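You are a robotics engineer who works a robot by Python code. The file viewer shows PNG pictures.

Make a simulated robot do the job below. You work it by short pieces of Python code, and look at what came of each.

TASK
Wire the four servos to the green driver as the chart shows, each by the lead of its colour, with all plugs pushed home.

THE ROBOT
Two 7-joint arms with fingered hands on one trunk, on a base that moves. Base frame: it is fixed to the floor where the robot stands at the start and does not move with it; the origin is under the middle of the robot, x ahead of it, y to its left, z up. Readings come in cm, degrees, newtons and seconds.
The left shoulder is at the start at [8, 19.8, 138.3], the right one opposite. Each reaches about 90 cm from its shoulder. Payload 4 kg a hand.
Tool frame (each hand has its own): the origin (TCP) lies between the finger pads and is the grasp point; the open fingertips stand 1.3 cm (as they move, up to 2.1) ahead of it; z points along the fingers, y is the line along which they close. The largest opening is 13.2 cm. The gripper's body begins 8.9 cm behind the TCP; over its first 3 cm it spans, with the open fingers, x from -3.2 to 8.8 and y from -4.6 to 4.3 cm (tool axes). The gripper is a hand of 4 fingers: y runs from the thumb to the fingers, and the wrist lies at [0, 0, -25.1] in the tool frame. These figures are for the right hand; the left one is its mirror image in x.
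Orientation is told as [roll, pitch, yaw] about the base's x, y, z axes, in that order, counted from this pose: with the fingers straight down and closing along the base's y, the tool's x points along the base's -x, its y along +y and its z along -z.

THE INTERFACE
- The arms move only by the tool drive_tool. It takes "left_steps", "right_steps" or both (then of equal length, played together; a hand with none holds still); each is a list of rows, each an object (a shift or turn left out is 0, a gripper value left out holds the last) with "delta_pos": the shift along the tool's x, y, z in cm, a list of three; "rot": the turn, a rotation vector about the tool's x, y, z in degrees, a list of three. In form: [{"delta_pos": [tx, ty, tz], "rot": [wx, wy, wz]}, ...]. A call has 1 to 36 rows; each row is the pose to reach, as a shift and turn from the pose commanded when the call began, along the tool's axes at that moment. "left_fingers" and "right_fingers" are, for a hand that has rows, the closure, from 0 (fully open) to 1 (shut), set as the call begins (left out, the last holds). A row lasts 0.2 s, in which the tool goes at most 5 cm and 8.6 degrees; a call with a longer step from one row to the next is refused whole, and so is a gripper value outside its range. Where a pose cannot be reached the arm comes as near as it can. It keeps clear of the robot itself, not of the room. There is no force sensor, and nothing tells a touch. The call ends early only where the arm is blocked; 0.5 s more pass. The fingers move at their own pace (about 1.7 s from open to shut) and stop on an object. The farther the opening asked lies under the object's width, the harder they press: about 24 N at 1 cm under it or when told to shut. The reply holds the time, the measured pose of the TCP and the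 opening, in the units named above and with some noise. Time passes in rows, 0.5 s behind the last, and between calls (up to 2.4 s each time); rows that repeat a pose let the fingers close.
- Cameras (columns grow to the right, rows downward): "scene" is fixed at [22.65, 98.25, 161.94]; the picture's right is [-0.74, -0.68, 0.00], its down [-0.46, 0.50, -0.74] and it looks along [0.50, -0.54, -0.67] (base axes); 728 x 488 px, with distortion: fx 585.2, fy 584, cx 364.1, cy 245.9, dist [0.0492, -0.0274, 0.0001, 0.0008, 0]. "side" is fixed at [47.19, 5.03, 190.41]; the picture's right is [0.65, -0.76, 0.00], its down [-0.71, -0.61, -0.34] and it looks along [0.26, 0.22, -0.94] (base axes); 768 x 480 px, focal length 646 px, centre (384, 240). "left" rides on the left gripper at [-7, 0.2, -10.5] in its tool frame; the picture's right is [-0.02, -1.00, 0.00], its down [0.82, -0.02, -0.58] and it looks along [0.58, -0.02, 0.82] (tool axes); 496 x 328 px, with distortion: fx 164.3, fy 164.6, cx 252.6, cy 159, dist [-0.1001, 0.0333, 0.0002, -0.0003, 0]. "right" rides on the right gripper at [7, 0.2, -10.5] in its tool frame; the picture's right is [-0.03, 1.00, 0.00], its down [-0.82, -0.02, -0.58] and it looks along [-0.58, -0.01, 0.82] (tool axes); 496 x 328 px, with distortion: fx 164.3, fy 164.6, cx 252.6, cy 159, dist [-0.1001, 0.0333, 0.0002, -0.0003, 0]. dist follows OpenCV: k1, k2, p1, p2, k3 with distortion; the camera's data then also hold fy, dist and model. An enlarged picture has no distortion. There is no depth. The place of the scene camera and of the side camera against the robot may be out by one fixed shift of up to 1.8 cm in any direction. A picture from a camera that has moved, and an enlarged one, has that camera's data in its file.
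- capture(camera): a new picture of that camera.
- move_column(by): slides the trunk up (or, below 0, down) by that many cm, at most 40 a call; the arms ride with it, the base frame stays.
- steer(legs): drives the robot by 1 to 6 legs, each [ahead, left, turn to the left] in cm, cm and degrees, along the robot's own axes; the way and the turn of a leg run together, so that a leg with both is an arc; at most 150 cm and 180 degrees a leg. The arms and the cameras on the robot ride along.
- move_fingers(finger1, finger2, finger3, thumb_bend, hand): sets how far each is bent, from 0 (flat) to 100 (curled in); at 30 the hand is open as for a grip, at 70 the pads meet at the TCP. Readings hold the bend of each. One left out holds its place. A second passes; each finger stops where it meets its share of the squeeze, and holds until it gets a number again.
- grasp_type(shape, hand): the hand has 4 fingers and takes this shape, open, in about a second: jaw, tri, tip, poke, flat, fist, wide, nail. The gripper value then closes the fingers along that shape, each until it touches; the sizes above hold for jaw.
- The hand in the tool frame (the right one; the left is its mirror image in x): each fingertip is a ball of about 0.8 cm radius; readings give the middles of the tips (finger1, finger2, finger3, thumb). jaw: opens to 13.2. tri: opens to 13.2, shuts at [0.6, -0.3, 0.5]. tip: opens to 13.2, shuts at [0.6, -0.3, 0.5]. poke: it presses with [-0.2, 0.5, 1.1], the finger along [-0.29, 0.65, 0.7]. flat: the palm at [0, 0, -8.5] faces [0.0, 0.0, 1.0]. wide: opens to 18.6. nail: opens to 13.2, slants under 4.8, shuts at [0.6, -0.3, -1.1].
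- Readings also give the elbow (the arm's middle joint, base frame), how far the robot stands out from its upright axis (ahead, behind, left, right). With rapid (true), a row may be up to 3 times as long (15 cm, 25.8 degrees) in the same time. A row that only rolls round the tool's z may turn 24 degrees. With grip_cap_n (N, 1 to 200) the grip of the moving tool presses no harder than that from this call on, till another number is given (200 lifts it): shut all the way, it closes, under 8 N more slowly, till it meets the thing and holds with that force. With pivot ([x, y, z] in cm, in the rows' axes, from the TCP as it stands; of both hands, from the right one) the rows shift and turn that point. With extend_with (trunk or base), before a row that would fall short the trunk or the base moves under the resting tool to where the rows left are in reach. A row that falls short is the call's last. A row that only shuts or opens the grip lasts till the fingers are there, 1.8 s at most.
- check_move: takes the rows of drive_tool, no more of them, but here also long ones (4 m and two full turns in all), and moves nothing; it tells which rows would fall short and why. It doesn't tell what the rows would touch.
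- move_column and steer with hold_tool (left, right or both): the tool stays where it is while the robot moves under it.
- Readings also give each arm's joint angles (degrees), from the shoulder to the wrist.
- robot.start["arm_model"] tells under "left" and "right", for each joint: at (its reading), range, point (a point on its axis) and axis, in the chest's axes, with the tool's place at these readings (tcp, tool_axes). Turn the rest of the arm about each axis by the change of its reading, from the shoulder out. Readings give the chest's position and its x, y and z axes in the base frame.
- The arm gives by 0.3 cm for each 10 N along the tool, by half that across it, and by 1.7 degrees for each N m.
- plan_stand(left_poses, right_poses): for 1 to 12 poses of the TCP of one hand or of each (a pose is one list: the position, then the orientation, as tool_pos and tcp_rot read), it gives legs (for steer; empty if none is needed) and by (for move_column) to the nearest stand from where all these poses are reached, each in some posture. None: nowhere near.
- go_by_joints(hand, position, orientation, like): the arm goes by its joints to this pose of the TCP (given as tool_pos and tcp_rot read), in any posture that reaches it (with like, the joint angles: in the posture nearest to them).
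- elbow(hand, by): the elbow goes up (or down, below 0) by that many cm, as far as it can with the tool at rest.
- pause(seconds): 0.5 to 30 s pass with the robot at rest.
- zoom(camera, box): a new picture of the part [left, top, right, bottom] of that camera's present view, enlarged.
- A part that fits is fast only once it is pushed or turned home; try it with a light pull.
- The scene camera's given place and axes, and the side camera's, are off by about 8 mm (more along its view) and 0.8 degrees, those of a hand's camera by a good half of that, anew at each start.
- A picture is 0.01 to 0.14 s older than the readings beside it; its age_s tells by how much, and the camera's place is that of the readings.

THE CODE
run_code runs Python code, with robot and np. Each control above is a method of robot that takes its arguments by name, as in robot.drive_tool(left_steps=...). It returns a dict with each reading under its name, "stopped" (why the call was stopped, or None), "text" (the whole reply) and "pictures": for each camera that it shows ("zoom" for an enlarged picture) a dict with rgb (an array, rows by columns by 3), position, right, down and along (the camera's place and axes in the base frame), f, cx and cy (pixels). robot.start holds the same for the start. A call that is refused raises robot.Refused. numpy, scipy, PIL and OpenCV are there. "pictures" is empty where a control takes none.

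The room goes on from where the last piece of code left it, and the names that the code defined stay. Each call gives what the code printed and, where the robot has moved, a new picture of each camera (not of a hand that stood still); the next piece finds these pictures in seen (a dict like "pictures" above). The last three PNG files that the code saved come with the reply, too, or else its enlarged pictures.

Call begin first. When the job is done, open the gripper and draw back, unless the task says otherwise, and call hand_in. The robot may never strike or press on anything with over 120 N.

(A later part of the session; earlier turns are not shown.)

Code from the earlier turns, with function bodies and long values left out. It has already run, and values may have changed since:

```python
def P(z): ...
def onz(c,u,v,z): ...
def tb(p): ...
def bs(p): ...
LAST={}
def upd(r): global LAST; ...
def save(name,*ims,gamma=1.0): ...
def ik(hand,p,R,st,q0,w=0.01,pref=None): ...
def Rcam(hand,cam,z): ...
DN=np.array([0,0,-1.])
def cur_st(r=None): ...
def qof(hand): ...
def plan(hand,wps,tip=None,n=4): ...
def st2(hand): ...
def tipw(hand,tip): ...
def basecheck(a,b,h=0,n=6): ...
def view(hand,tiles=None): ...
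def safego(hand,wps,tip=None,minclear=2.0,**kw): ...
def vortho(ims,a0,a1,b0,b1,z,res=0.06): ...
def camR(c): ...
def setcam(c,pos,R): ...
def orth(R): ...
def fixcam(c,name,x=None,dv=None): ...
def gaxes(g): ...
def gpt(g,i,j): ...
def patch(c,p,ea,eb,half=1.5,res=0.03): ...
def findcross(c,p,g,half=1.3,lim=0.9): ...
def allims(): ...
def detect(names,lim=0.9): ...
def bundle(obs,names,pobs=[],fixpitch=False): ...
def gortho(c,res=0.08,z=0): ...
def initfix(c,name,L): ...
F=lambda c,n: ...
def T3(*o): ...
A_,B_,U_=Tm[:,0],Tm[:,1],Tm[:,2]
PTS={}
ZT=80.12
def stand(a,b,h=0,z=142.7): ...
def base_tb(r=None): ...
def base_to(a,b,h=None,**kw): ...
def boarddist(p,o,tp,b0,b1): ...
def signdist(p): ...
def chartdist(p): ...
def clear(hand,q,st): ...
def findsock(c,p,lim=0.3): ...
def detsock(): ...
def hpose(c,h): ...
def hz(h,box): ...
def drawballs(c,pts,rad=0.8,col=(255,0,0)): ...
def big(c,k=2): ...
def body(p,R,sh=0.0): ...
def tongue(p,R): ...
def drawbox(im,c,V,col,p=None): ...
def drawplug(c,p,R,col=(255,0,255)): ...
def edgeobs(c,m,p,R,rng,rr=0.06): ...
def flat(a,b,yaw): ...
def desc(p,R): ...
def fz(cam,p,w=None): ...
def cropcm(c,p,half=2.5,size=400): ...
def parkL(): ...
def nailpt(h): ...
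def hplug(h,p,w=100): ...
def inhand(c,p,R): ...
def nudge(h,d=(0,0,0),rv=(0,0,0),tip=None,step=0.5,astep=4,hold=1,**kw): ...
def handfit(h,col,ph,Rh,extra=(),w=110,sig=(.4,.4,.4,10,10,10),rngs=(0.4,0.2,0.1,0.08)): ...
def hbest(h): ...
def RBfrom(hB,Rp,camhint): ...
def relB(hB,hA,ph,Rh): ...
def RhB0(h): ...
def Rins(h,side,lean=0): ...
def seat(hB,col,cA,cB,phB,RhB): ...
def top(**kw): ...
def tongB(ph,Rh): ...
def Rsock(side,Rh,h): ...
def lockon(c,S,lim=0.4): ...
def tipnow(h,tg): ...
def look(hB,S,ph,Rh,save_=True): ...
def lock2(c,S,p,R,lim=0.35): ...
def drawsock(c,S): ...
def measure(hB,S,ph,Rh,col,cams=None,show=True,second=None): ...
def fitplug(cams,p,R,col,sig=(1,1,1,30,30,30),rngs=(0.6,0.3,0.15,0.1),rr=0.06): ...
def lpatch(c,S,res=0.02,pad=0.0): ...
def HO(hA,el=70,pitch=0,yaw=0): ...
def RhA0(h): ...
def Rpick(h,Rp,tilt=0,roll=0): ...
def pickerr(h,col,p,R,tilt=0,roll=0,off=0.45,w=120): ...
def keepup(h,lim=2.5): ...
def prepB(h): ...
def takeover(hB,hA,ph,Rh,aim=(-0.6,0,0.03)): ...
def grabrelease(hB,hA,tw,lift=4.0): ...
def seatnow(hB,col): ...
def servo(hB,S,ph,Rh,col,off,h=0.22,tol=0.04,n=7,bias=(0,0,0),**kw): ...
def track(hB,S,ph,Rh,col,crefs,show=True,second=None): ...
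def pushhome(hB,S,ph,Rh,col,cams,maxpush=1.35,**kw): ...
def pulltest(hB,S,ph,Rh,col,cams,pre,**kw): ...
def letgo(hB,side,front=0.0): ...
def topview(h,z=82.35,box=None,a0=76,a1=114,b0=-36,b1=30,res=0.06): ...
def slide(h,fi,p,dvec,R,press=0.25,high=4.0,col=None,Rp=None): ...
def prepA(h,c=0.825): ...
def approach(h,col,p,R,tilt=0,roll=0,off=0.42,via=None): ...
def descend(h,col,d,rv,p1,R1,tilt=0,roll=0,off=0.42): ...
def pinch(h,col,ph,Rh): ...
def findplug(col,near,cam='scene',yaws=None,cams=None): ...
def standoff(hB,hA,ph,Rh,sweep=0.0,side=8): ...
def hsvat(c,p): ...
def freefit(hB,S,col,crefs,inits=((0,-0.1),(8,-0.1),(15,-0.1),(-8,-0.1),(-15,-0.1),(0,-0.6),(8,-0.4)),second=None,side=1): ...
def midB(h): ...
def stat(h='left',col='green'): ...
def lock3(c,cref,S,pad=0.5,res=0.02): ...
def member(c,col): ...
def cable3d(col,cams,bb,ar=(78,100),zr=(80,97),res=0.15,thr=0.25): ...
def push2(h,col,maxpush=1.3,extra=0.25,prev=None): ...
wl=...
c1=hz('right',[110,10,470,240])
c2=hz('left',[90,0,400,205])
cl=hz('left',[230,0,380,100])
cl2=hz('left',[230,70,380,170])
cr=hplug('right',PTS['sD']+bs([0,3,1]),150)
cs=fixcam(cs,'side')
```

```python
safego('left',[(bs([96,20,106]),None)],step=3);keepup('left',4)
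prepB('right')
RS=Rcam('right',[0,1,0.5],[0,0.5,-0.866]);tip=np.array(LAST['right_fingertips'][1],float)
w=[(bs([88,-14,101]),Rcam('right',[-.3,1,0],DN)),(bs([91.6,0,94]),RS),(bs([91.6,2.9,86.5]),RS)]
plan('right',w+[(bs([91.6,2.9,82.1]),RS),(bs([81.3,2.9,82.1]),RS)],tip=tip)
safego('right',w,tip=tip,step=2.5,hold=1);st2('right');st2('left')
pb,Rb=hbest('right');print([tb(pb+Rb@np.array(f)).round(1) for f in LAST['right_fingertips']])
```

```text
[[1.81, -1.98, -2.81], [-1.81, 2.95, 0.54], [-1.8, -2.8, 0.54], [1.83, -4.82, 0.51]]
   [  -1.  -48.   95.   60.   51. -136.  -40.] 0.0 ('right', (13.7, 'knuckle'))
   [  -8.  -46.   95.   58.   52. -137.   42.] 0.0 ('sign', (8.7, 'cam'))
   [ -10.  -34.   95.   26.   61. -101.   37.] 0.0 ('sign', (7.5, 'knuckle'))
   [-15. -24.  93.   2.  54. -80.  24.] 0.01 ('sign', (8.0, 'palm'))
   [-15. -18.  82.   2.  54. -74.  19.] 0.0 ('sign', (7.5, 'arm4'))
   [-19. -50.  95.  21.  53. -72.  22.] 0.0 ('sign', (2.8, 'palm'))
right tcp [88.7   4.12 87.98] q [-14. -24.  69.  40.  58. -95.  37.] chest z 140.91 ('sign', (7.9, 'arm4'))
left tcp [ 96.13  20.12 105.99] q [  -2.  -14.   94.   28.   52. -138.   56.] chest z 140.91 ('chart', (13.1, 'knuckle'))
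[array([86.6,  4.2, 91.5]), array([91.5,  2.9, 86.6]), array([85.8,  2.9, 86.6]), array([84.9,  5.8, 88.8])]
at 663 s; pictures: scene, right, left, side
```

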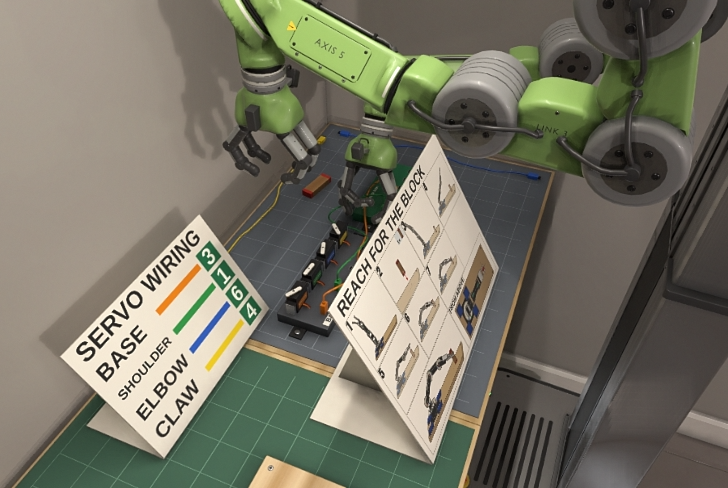

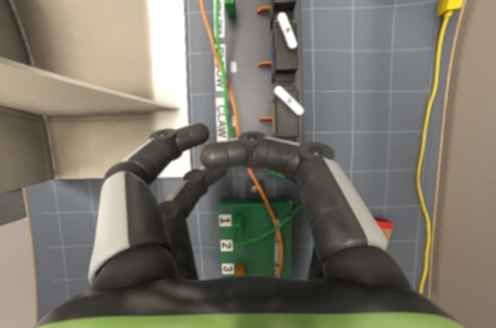

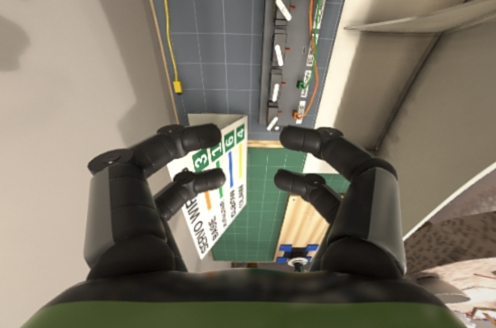

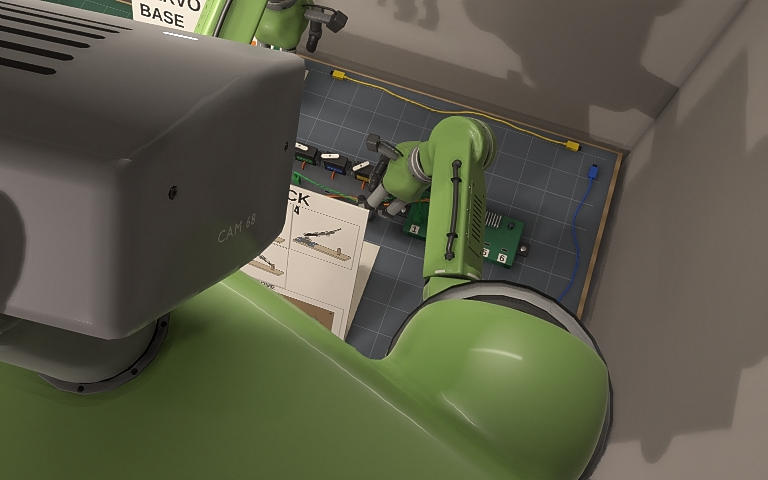

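```python
safego('right',[(bs([91.6,2.85,82.15]),None)],tip=tip,step=1.0,hold=1)
safego('right',[(bs([83,2.85,82.15]),None)],tip=tip,step=0.7,hold=2,minclear=1.5);st2('right')
cl=hplug('left',bs([86,7,82.5]),170);cs=fixcam(P(robot.zoom(camera='side',box=[285,140,485,265])),'side');cr=hplug('right',bs([86,7,82.5]),260)
save('a',big(cl,1.5)['rgb'],big(cr,1.5)['rgb'],gamma=0.7);save('b',cs['rgb'],gamma=0.7)
```

```text
right tcp [80.13  4.27 83.31] q [-18. -40.  68.  50.  55. -85.  33.] chest z 140.91 ('sign', (4.1, 'palm'))
at 667 s; pictures: scene, right, side, a.png, b.png
```

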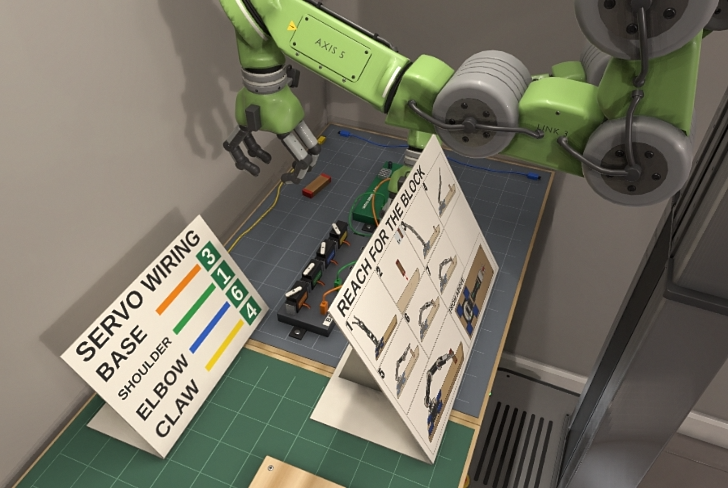

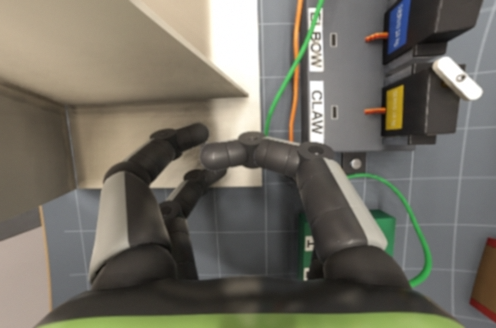

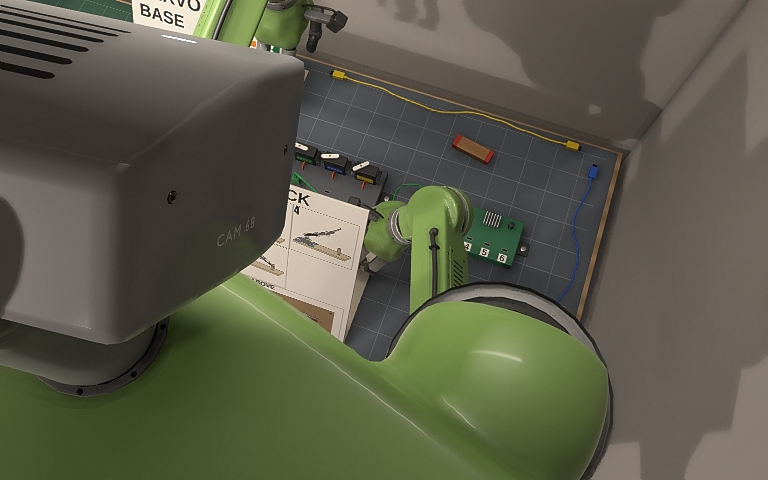

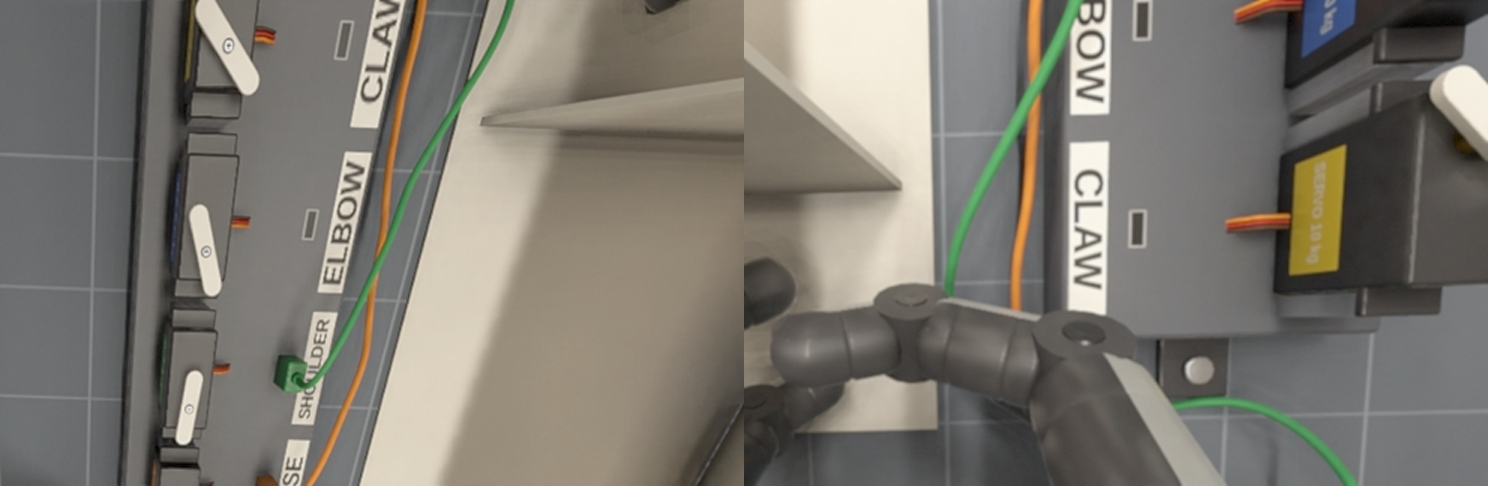

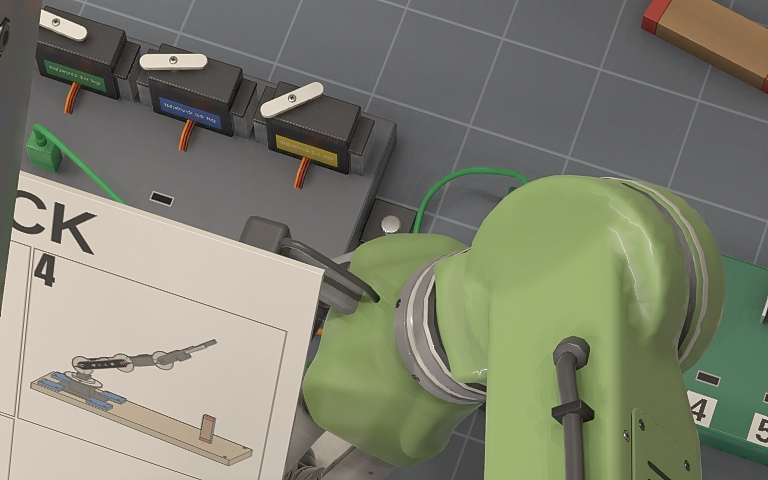

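```python
safego('right',[(bs([83.6,2.85,82.15]),None),(bs([85.0,2.8,84.0]),None),(bs([86,2.2,87]),None)],tip=tip,step=0.6,hold=2,minclear=1.5);st2('right')
cl=hplug('left',bs([86,7,82.5]),170);cs=fixcam(P(robot.zoom(camera='side',box=[285,140,485,265])),'side');cr=hplug('right',bs([86,5,82.5]),260)
save('a',big(cl,1.5)['rgb'],big(cr,1.5)['rgb'],gamma=0.7)
```

```text
right tcp [83.    3.5  88.37] q [-16. -39.  75.  50.  58. -94.  38.] chest z 140.91 ('sign', (4.4, 'palm'))
at 670 s; pictures: scene, right, side, a.png
```

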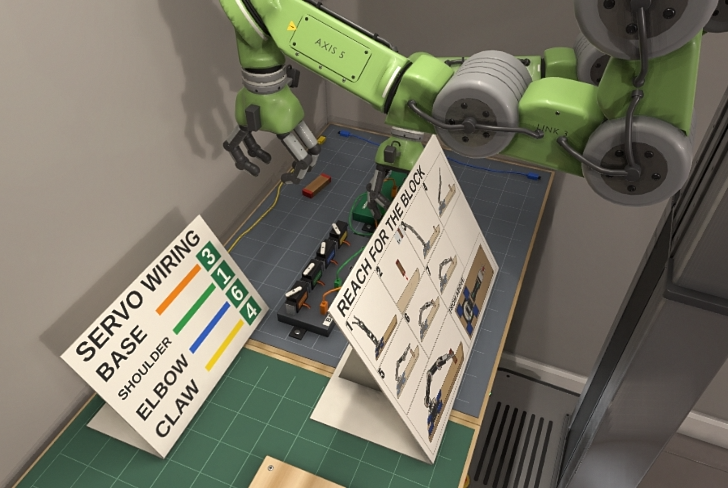

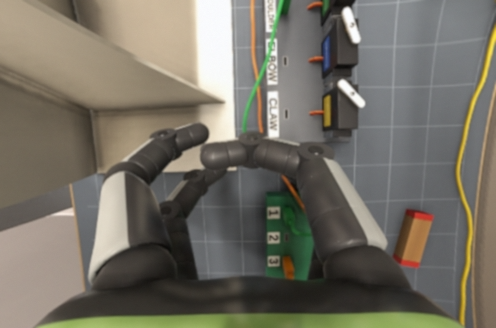

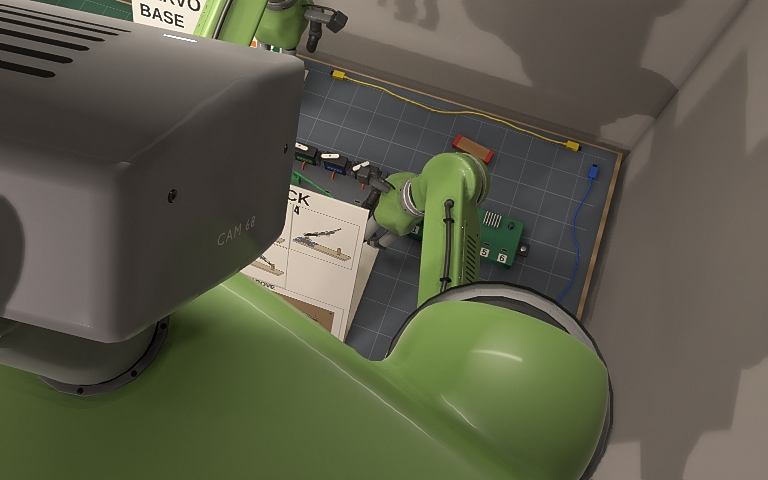

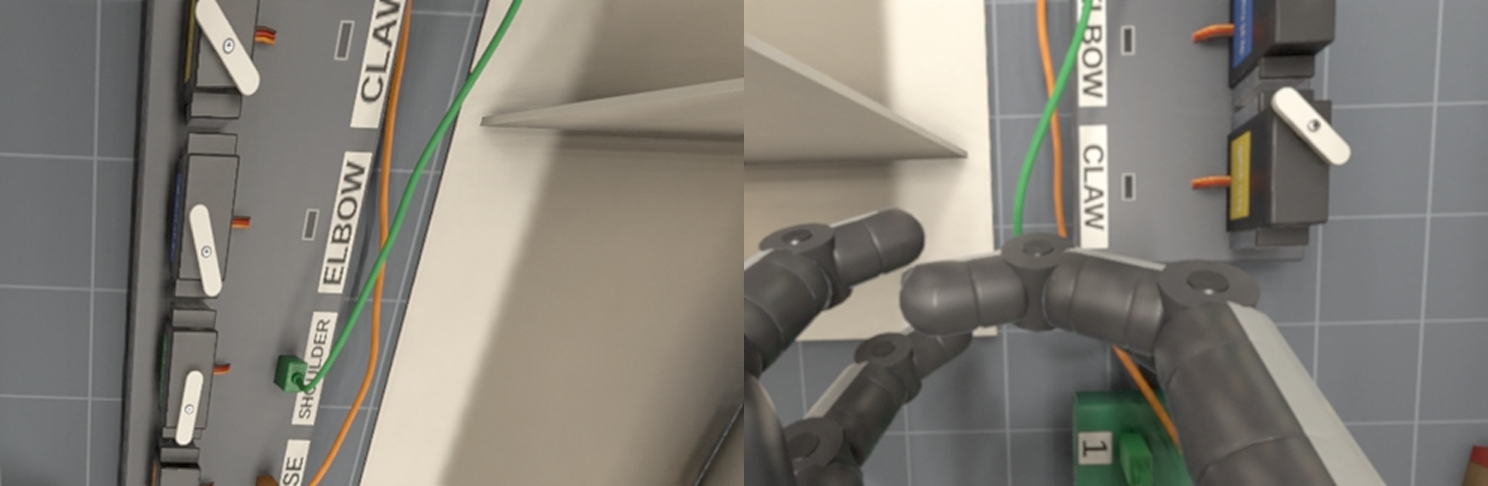

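```python
safego('left',[(bs([96,20,104]),Rcam('left',[0,-1,.5],[0,-.45,-1]))],step=3);st2('left')
cl=hplug('left',bs([87,1,84]),200);cr=hz('right',[150,120,370,265])
save('a',big(cl,1.5)['rgb'],big(cr,1.5)['rgb'],gamma=0.7)
```

```text
left tcp [ 95.96  20.05 104.  ] q [  12.  -14.   91.   24.   73. -132.   44.] chest z 140.91 ('chart', (10.2, 'knuckle'))
at 672 s; pictures: scene, left, side, a.png
```

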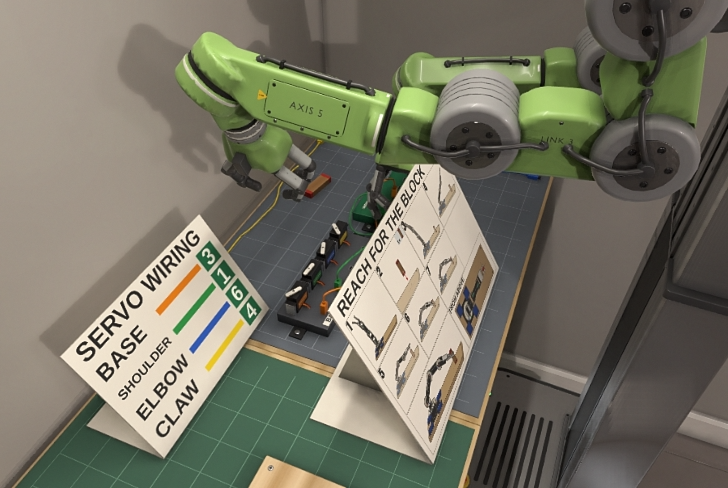

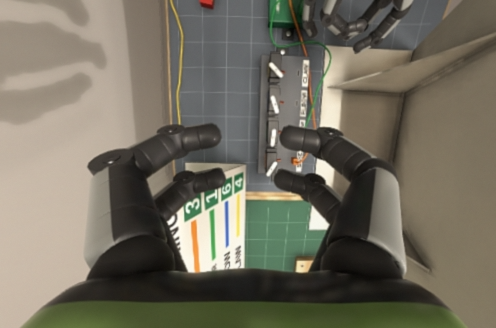

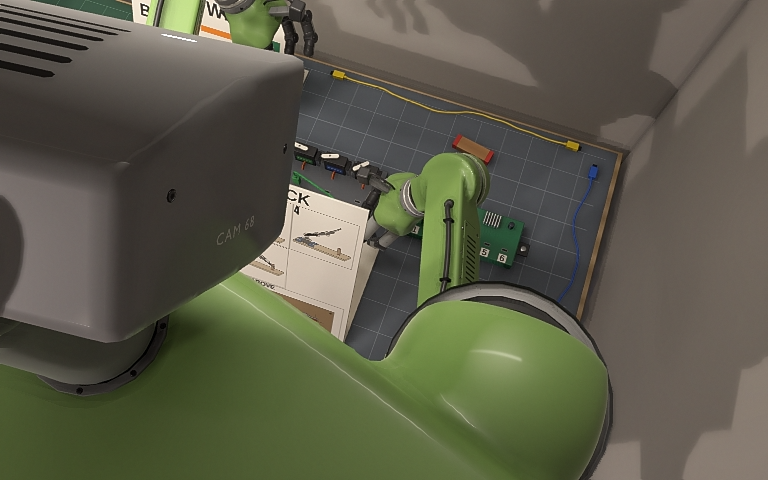

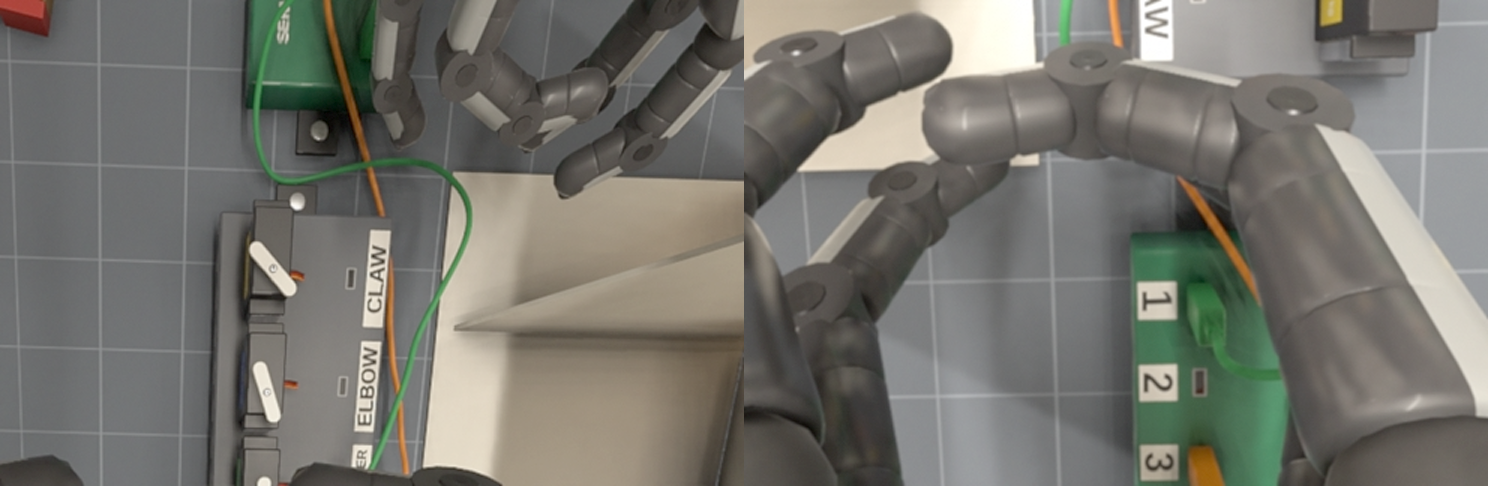

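```python
RPr=Rcam('right',[0,1,0],DN);RPl=Rcam('left',[0,-1,0],DN)
safego('right',[(bs([87,0,97]),None),(bs([90,-14,100]),RPr)],step=3);st2('right')
safego('left',[(bs([96,17,102]),RPl)],step=3);st2('left')
for h in ['left','right']:
    upd(robot.drive_tool(**{h+'_steps':[{}]},grip_cap_n=200));upd(robot.grasp_type(shape='jaw',hand=h))
    for i in range(2): upd(robot.move_fingers(finger1=30,finger2=30,finger3=78,thumb_bend=78,hand=h))
    print(LAST[h+'_fingertips'])
top()
for a in (47,48.5):
    st=stand(a,2.9,-1.9,z=LAST['chest position'][2])
    for h,R_,pp in [('left',RPl,(113.2,20.3)),('right',RPr,(113.1,-26.1))]:
        tip=np.array(LAST[h+'_fingertips'][1]);q=qof(h)
        for z in (95,88,81.1):
            q,e=ik(h,bs([*pp,z])-R_@tip,R_,st,q)
        print(a,h,q.round(0),round(e,2),clear(h,q,st))
        q,e=ik(h,bs([pp[0]-9,pp[1],81.1])-R_@tip,R_,st,q);print('     ',q.round(0),round(e,2),clear(h,q,st))
print(base_tb(),{k:LAST[k] for k in LAST if 'stands' in k or 'out' in k})
```

```text
right tcp [ 89.85 -14.29 100.14] q [  -5.  -32.   93.   42.   47. -130.   51.] chest z 140.91 ('sign', (13.5, 'cam'))
left tcp [ 96.12  17.   101.87] q [  -6.  -15.   90.   29.   47. -130.   54.] chest z 140.91 ('sign', (10.8, 'arm3'))
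[[-1.82, 7.46, 0.47], [1.78, 7.38, 0.45], [1.84, 0.41, -0.39], [-1.88, 0.65, -0.37]]
[[1.88, 7.25, 0.5], [-1.78, 7.38, 0.52], [-1.88, 0.27, -0.01], [1.82, 0.63, -0.27]]
chest 142.81
47 left [ -2.  27.  25.  18.  24. -83.  28.] 0.0 {'sign': (6.6, 'arm3'), 'chart': (3.5, 'flange'), 'back': (3.3, 'knuckle'), 'right': (46.0, 'cam')}
      [ -3.  -5.  47.  38.  29. -95.  34.] 0.0 {'sign': (-1.0, 'arm3'), 'chart': (5.0, 'knuckle'), 'back': (12.3, 'knuckle'), 'right': (46.0, 'cam')}
47 right [  6.  35.  15.  19.  23. -82.  15.] 0.0 {'sign': (20.4, 'arm3'), 'chart': (41.1, 'cam'), 'back': (3.4, 'knuckle'), 'right': (7.1, 'wrist')}
      [  8.   1.  37.  43.  30. -97.  20.] 0.0 {'sign': (17.1, 'arm3'), 'chart': (41.5, 'cam'), 'back': (12.4, 'knuckle'), 'right': (7.1, 'wrist')}
48.5 left [ -3.  20.  32.  20.  25. -85.  29.] 0.0 {'sign': (6.0, 'arm3'), 'chart': (3.5, 'flange'), 'back': (3.3, 'knuckle'), 'right': (46.0, 'cam')}
      [ -4. -10.  52.  37.  28. -94.  34.] 0.0 {'sign': (-0.9, 'arm3'), 'chart': (5.0, 'knuckle'), 'back': (12.3, 'knuckle'), 'right': (46.0, 'cam')}
48.5 right [  6.  27.  24.  21.  24. -85.  16.] 0.0 {'sign': (19.7, 'arm2'), 'chart': (41.1, 'cam'), 'back': (3.4, 'knuckle'), 'right': (7.1, 'wrist')}
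      [  8.  -4.  43.  41.  29. -97.  19.] 0.0 {'sign': (17.0, 'arm3'), 'chart': (41.5, 'cam'), 'back': (12.4, 'knuckle'), 'right': (7.1, 'wrist')}
[43.96  3.01 -1.98] {'stands out': [59.7, 27.5, 27.5, 27.5]}
at 684 s; pictures: scene, right, left, side
```

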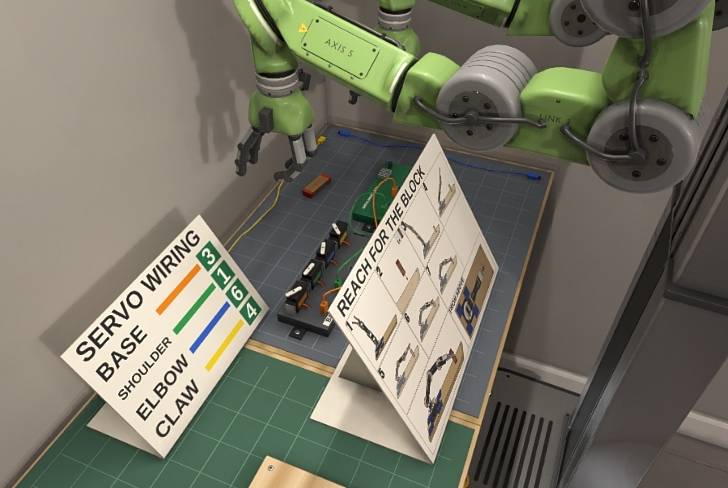

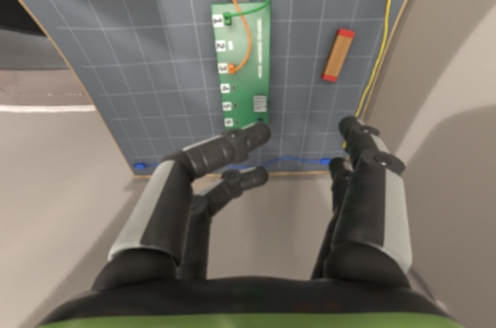

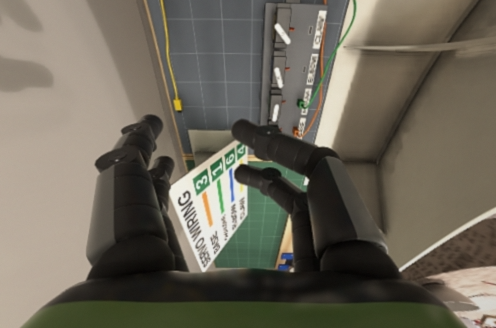

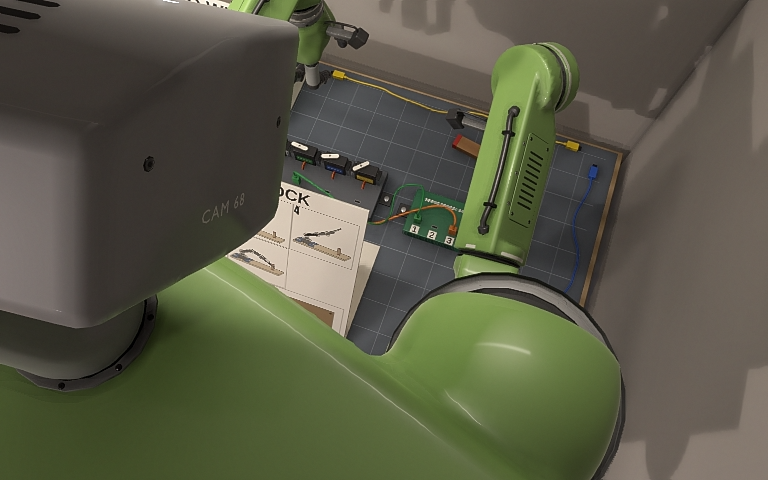

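```python
for h in ['left','right']:
    for i in range(2): upd(robot.move_fingers(finger1=30,finger2=30,finger3=35,thumb_bend=35,hand=h))
if basecheck(47.6,3.0,-1.9)>3: base_to(47.6,3.0)
pY,RY,cY=findplug('yellow',(111.5,-26.4,-90),cam='side')
tip=np.array(LAST['right_fingertips'][1],float);print(LAST['right_fingertips'])
y=tb(pY)
w=[(bs([108,y[1],95]),RPr),(bs([112.9,y[1]+0.15,85]),RPr)]
plan('right',w+[(bs([113.2,y[1],81.1]),RPr)],tip=tip)
safego('right',w,tip=tip,step=2,hold=1);st2('right')
pb,Rb=hbest('right');print([tb(pb+Rb@np.array(f)).round(2) for f in LAST['right_fingertips']])
cr=hplug('right',pY,160);save('a',drawplug(big(cr,1.5),pY,RY),gamma=0.7)
```

```text
basecheck [('back', (10.0, 'knuckle')), ('right', (13.4, 'arm1'))]
base [47.97  3.5  -1.48]
yellow pos [111.54 -26.39  80.55] t [ 0. -1. -0.] n [ 0. -0.  1.] [(42, 0.014)]
[[1.88, 7.25, 0.5], [-1.74, 7.38, 0.6], [-1.76, -6.55, 0.51], [1.78, -6.69, 0.46]]
   [  -5.  -31.   95.   39.   46. -128.   50.] 0.0 ('right', (13.6, 'arm1'))
   [   8.   -5.   88.    2.   31. -102.   22.] 0.01 ('right', (6.8, 'wrist'))
   [  7.  21.  48.   2.  24. -84.  15.] 0.0 ('back', (3.6, 'knuckle'))
   [  7.  30.  32.   2.  21. -75.  12.] 0.0 ('back', (3.3, 'knuckle'))
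right tcp [105.12 -24.57  85.73] q [  7.  16.  41.  24.  29. -96.  20.] chest z 142.2 ('back', (4.2, 'knuckle'))
[array([112.32, -22.68,  85.28]), array([112.45, -26.3 ,  85.18]), array([ 98.42, -26.41,  85.31]), array([ 98.38, -22.79,  85.3 ])]
at 693 s; pictures: scene, right, left, side, a.png
```

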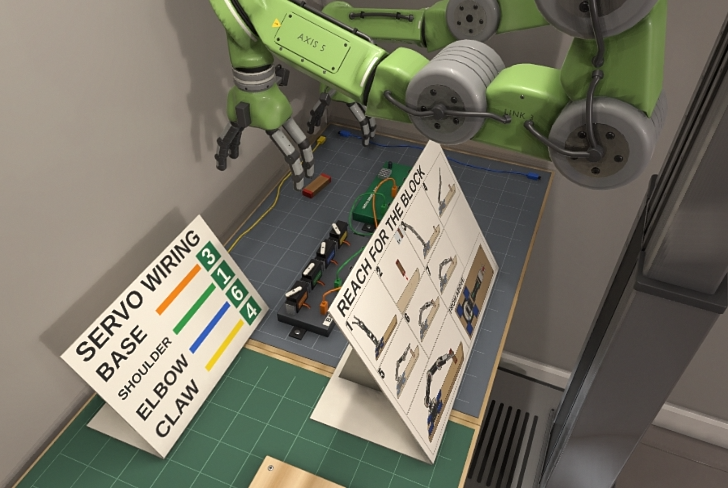

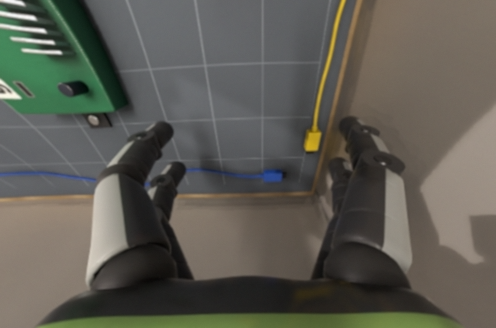

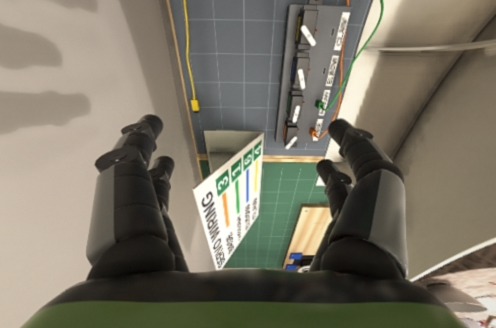

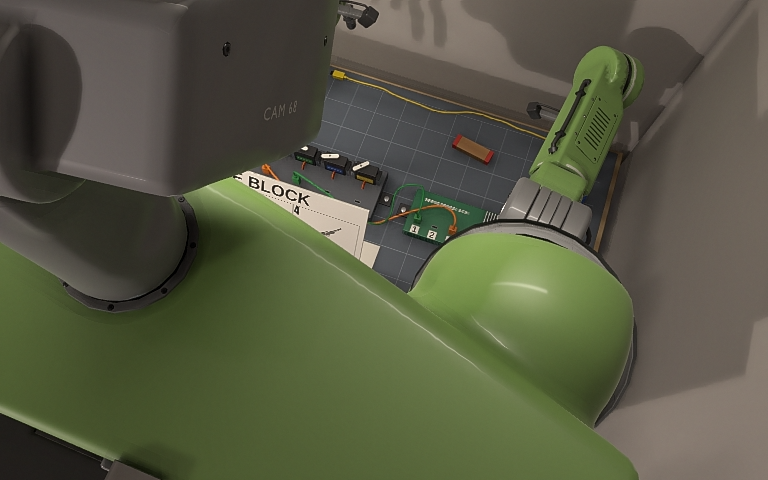

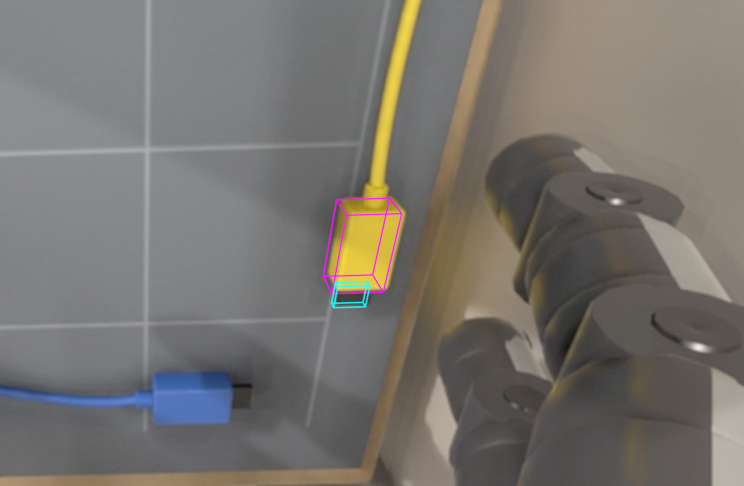

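```python
def tiprel(h,fi,col,p,R,w=160):
    c=hplug(h,p,w);p1,R1,inf=fitplug([c],p,R,col,sig=(1,1,.01,.1,.1,20),rngs=(0.45,0.3,0.15,0.1));hp,HR=c['hp']
    t=hp+HR@np.array(LAST[h+'_fingertips'][fi],float);t2=tipw(h,np.array(LAST[h+'_fingertips'][fi],float))
    print(desc(p1,R1),inf,'tip-plug',tb(t-p1),'height cam %.2f reading %.2f'%(t[2]-ZT,t2[2]-ZT))
    t[2]=(t[2]+t2[2])/2
    return t,p1,R1,c
t,p1,R1,c=tiprel('right',1,'yellow',pY,RY)
nudge('right',p1+bs([1.6,0.2,0])+[0,0,ZT+2.3-p1[2]]-t,step=0.8,hold=2)
t,p1,R1,c=tiprel('right',1,'yellow',p1,R1)
nudge('right',p1+bs([1.6,0.2,0])+[0,0,ZT+1.0-p1[2]]-t,step=0.4,hold=2)
t,p1,R1,c=tiprel('right',1,'yellow',p1,R1);st2('right');print(LAST['right_fingertips'])
save('a',drawplug(big(c,1.5),p1,R1),gamma=0.7)
```

```text
pos [111.67 -26.4   80.55] t [ 0.01 -1.    0.  ] n [0. 0. 1.] [(41, 0.025)] tip-plug [0.73 0.11 4.67] height cam 5.09 reading 5.02
pos [111.6  -26.52  80.55] t [-0.01 -1.    0.  ] n [0. 0. 1.] [(40, 0.019)] tip-plug [1.65 0.19 1.81] height cam 2.24 reading 2.26
pos [111.49 -26.34  80.55] t [-0.01 -1.    0.  ] n [0. 0. 1.] [(40, 0.018)] tip-plug [1.69 0.09 0.7 ] height cam 1.13 reading 1.19
right tcp [106.06 -24.56  81.88] q [  7.  26.  27.  20.  25. -86.  16.] chest z 142.2 ('back', (3.2, 'knuckle'))
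[[1.88, 7.25, 0.5], [-1.74, 7.38, 0.6], [-1.84, -6.65, 0.45], [1.78, -6.69, 0.46]]
at 697 s; pictures: scene, right, side, a.png
```

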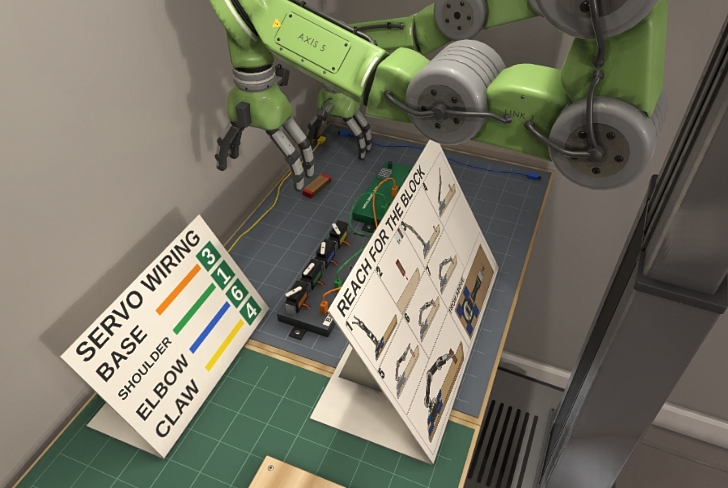

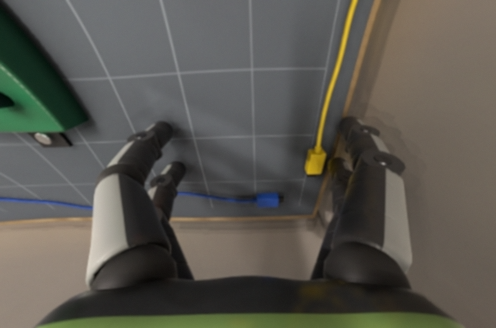

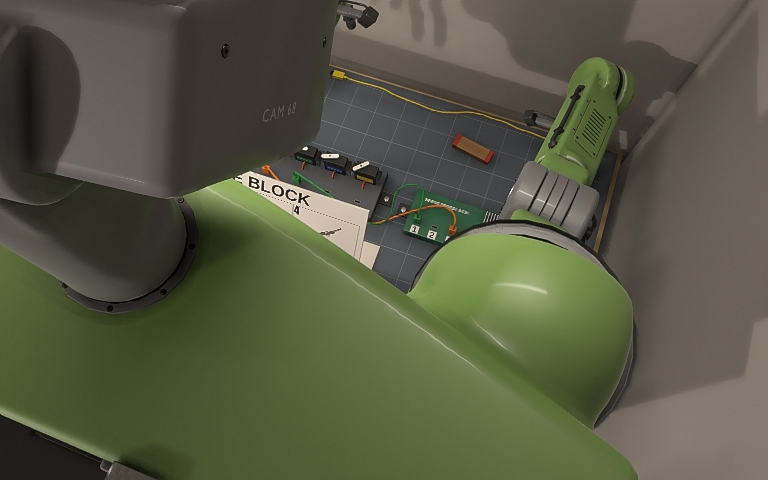

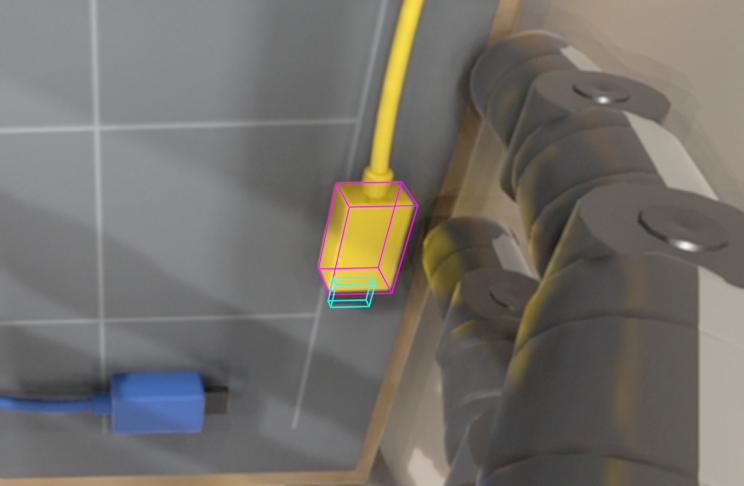

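```python
nudge('right',bs([-0.1,0.1,-0.18]),step=0.2,hold=1)
nudge('right',bs([-4,0,0]),step=0.4,hold=1)
t,p1,R1,c=tiprel('right',1,'yellow',p1-3.8*A_,R1);st2('right');print(LAST['right_fingertips'])
save('a',drawplug(big(c,1.5),p1,R1),gamma=0.7)
```

```text
pos [107.73 -25.83  80.55] t [-0.22 -0.98  0.  ] n [0. 0. 1.] [(41, 0.036)] tip-plug [ 1.41 -0.12  0.45] height cam 0.88 reading 0.93
right tcp [101.92 -24.22  81.62] q [  8.  10.  40.  26.  27. -91.  18.] chest z 142.15 ('right', (7.2, 'wrist'))
[[1.79, 7.44, 0.43], [-1.74, 7.38, 0.6], [-1.84, -6.65, 0.45], [1.78, -6.69, 0.46]]
at 700 s; pictures: scene, right, side, a.png
```

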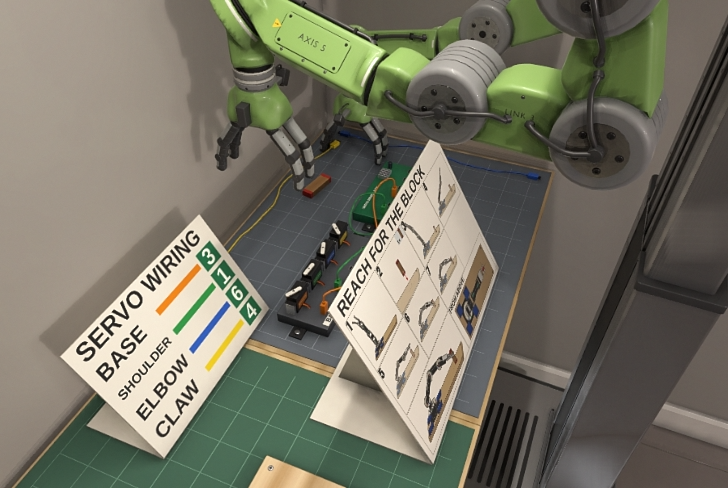

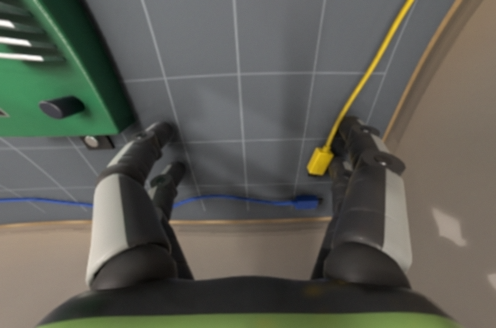

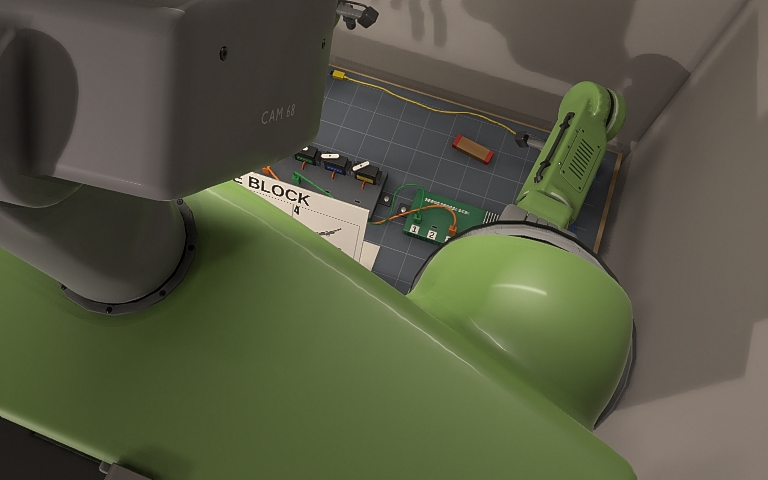

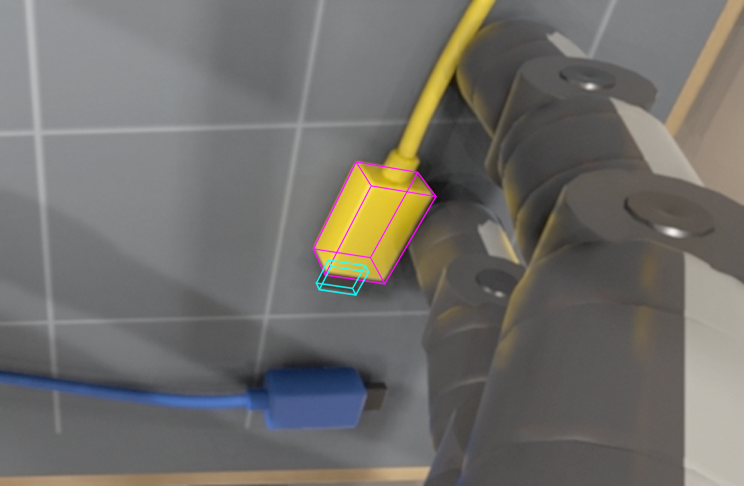

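```python
nudge('right',bs([0,0.4,0.08]),step=0.4,hold=1)
for f in (36,42,48):
    upd(robot.move_fingers(finger1=f+2,finger2=f,hand='right'))
t,p1,R1,c=tiprel('right',1,'yellow',p1-2.9*A_+0.5*B_,R1);print(LAST['right_fingertips'])
upd(robot.move_fingers(finger1=42,finger2=42,hand='right'))
nudge('right',[0,0,6],step=1.0,hold=1)
t,pY,RY,c=tiprel('right',1,'yellow',p1,R1)
save('a',drawplug(big(c,1.5),pY,RY),gamma=0.7)
```

```text
pos [104.92 -25.53  80.55] t [-0.17 -0.99  0.  ] n [0. 0. 1.] [(39, 0.023)] tip-plug [ 1.31 -0.15  0.56] height cam 0.99 reading 1.08
[[1.78, 4.06, 0.58], [-1.8, 4.4, 0.63], [-1.84, -6.65, 0.45], [1.79, -6.74, 0.5]]
pos [104.81 -25.73  80.55] t [-0.19 -0.98  0.  ] n [0. 0. 1.] [(41, 0.025)] tip-plug [2.25 0.05 6.66] height cam 7.09 reading 7.03
at 707 s; pictures: scene, right, side, a.png
```

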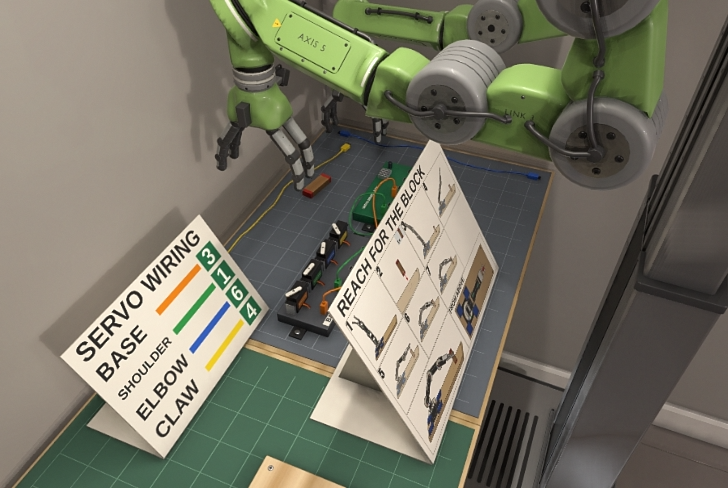

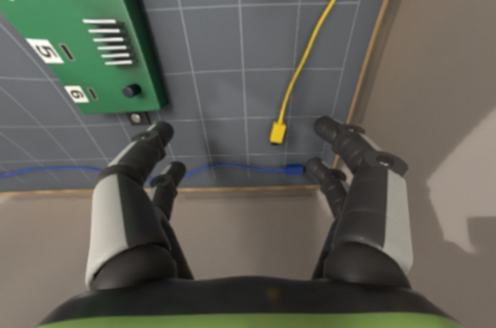

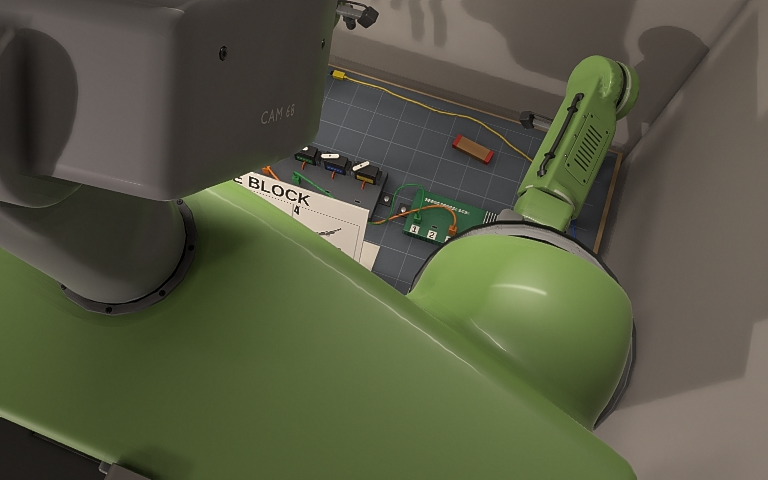

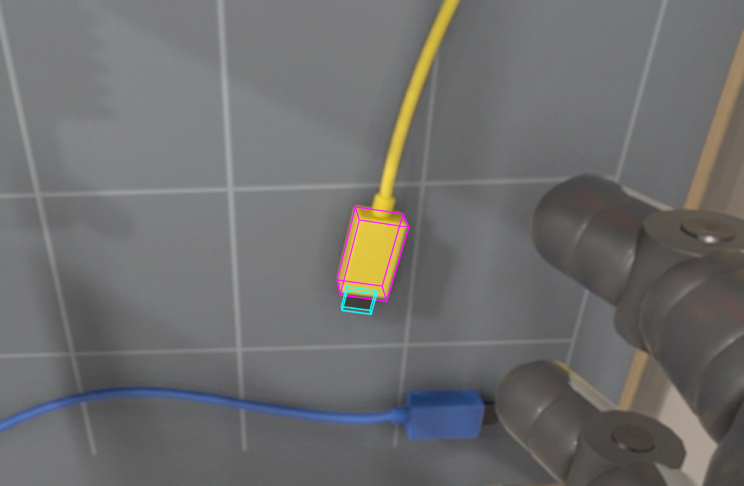

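```python
safego('right',[(bs([100,-22,96]),None)],step=2.5);top(hold_tool='both')
pL,RL,cY=findplug('yellow',(111.7,20.5,90),cam='side');y=tb(pL)
tip=np.array(LAST['left_fingertips'][1],float);print(LAST['left_fingertips'])
safego('left',[(bs([111,y[1],94]),RPl)],tip=tip,step=2,hold=1);keepup('left',9)
safego('left',[(bs([112.8,y[1]-0.15,85.5]),RPl)],tip=tip,step=1.5,hold=1);keepup('left',9);st2('left')
t,p1,R1,c=tiprel('left',1,'yellow',pL,RL)
nudge('left',p1+bs([1.55,-0.25,0])+[0,0,ZT+2.3-p1[2]]-t,step=0.8,hold=2);keepup('left',3)
t,p1,R1,c=tiprel('left',1,'yellow',p1,R1);st2('left');print(clear('left',qof('left'),cur_st()))
save('a',drawplug(big(c,1.5),p1,R1),gamma=0.7)
```

```text
chest 142.7
yellow pos [111.49  20.45  80.55] t [-0.01  1.   -0.  ] n [0. 0. 1.] [(43, 0.01)]
[[-1.82, 7.46, 0.47], [1.78, 7.38, 0.45], [1.82, -6.56, 0.5], [-1.87, -6.57, 0.49]]
elbow (11.0, 'arm3')
elbow (8.7, 'arm3')
left tcp [105.51  18.84  85.96] q [ -3.  13.  54.   6.  26. -87.  30.] chest z 142.95 ('back', (3.7, 'knuckle'))
pos [111.54  20.41  80.55] t [-0.01  1.    0.  ] n [ 0. -0.  1.] [(42, 0.018)] tip-plug [1.34 0.19 5.16] height cam 5.59 reading 5.39
pos [111.55  20.52  80.55] t [-0.02  1.    0.  ] n [ 0. -0.  1.] [(41, 0.019)] tip-plug [ 1.59 -0.45  2.06] height cam 2.48 reading 2.30
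left tcp [105.85  18.26  82.86] q [ -4.  16.  47.  10.  25. -86.  30.] chest z 141.35 ('back', (3.4, 'knuckle'))
{'sign': (6.7, 'arm3'), 'chart': (4.0, 'flange'), 'back': (3.4, 'knuckle'), 'right': (45.6, 'cam')}
at 716 s; pictures: scene, right, left, side, a.png
```

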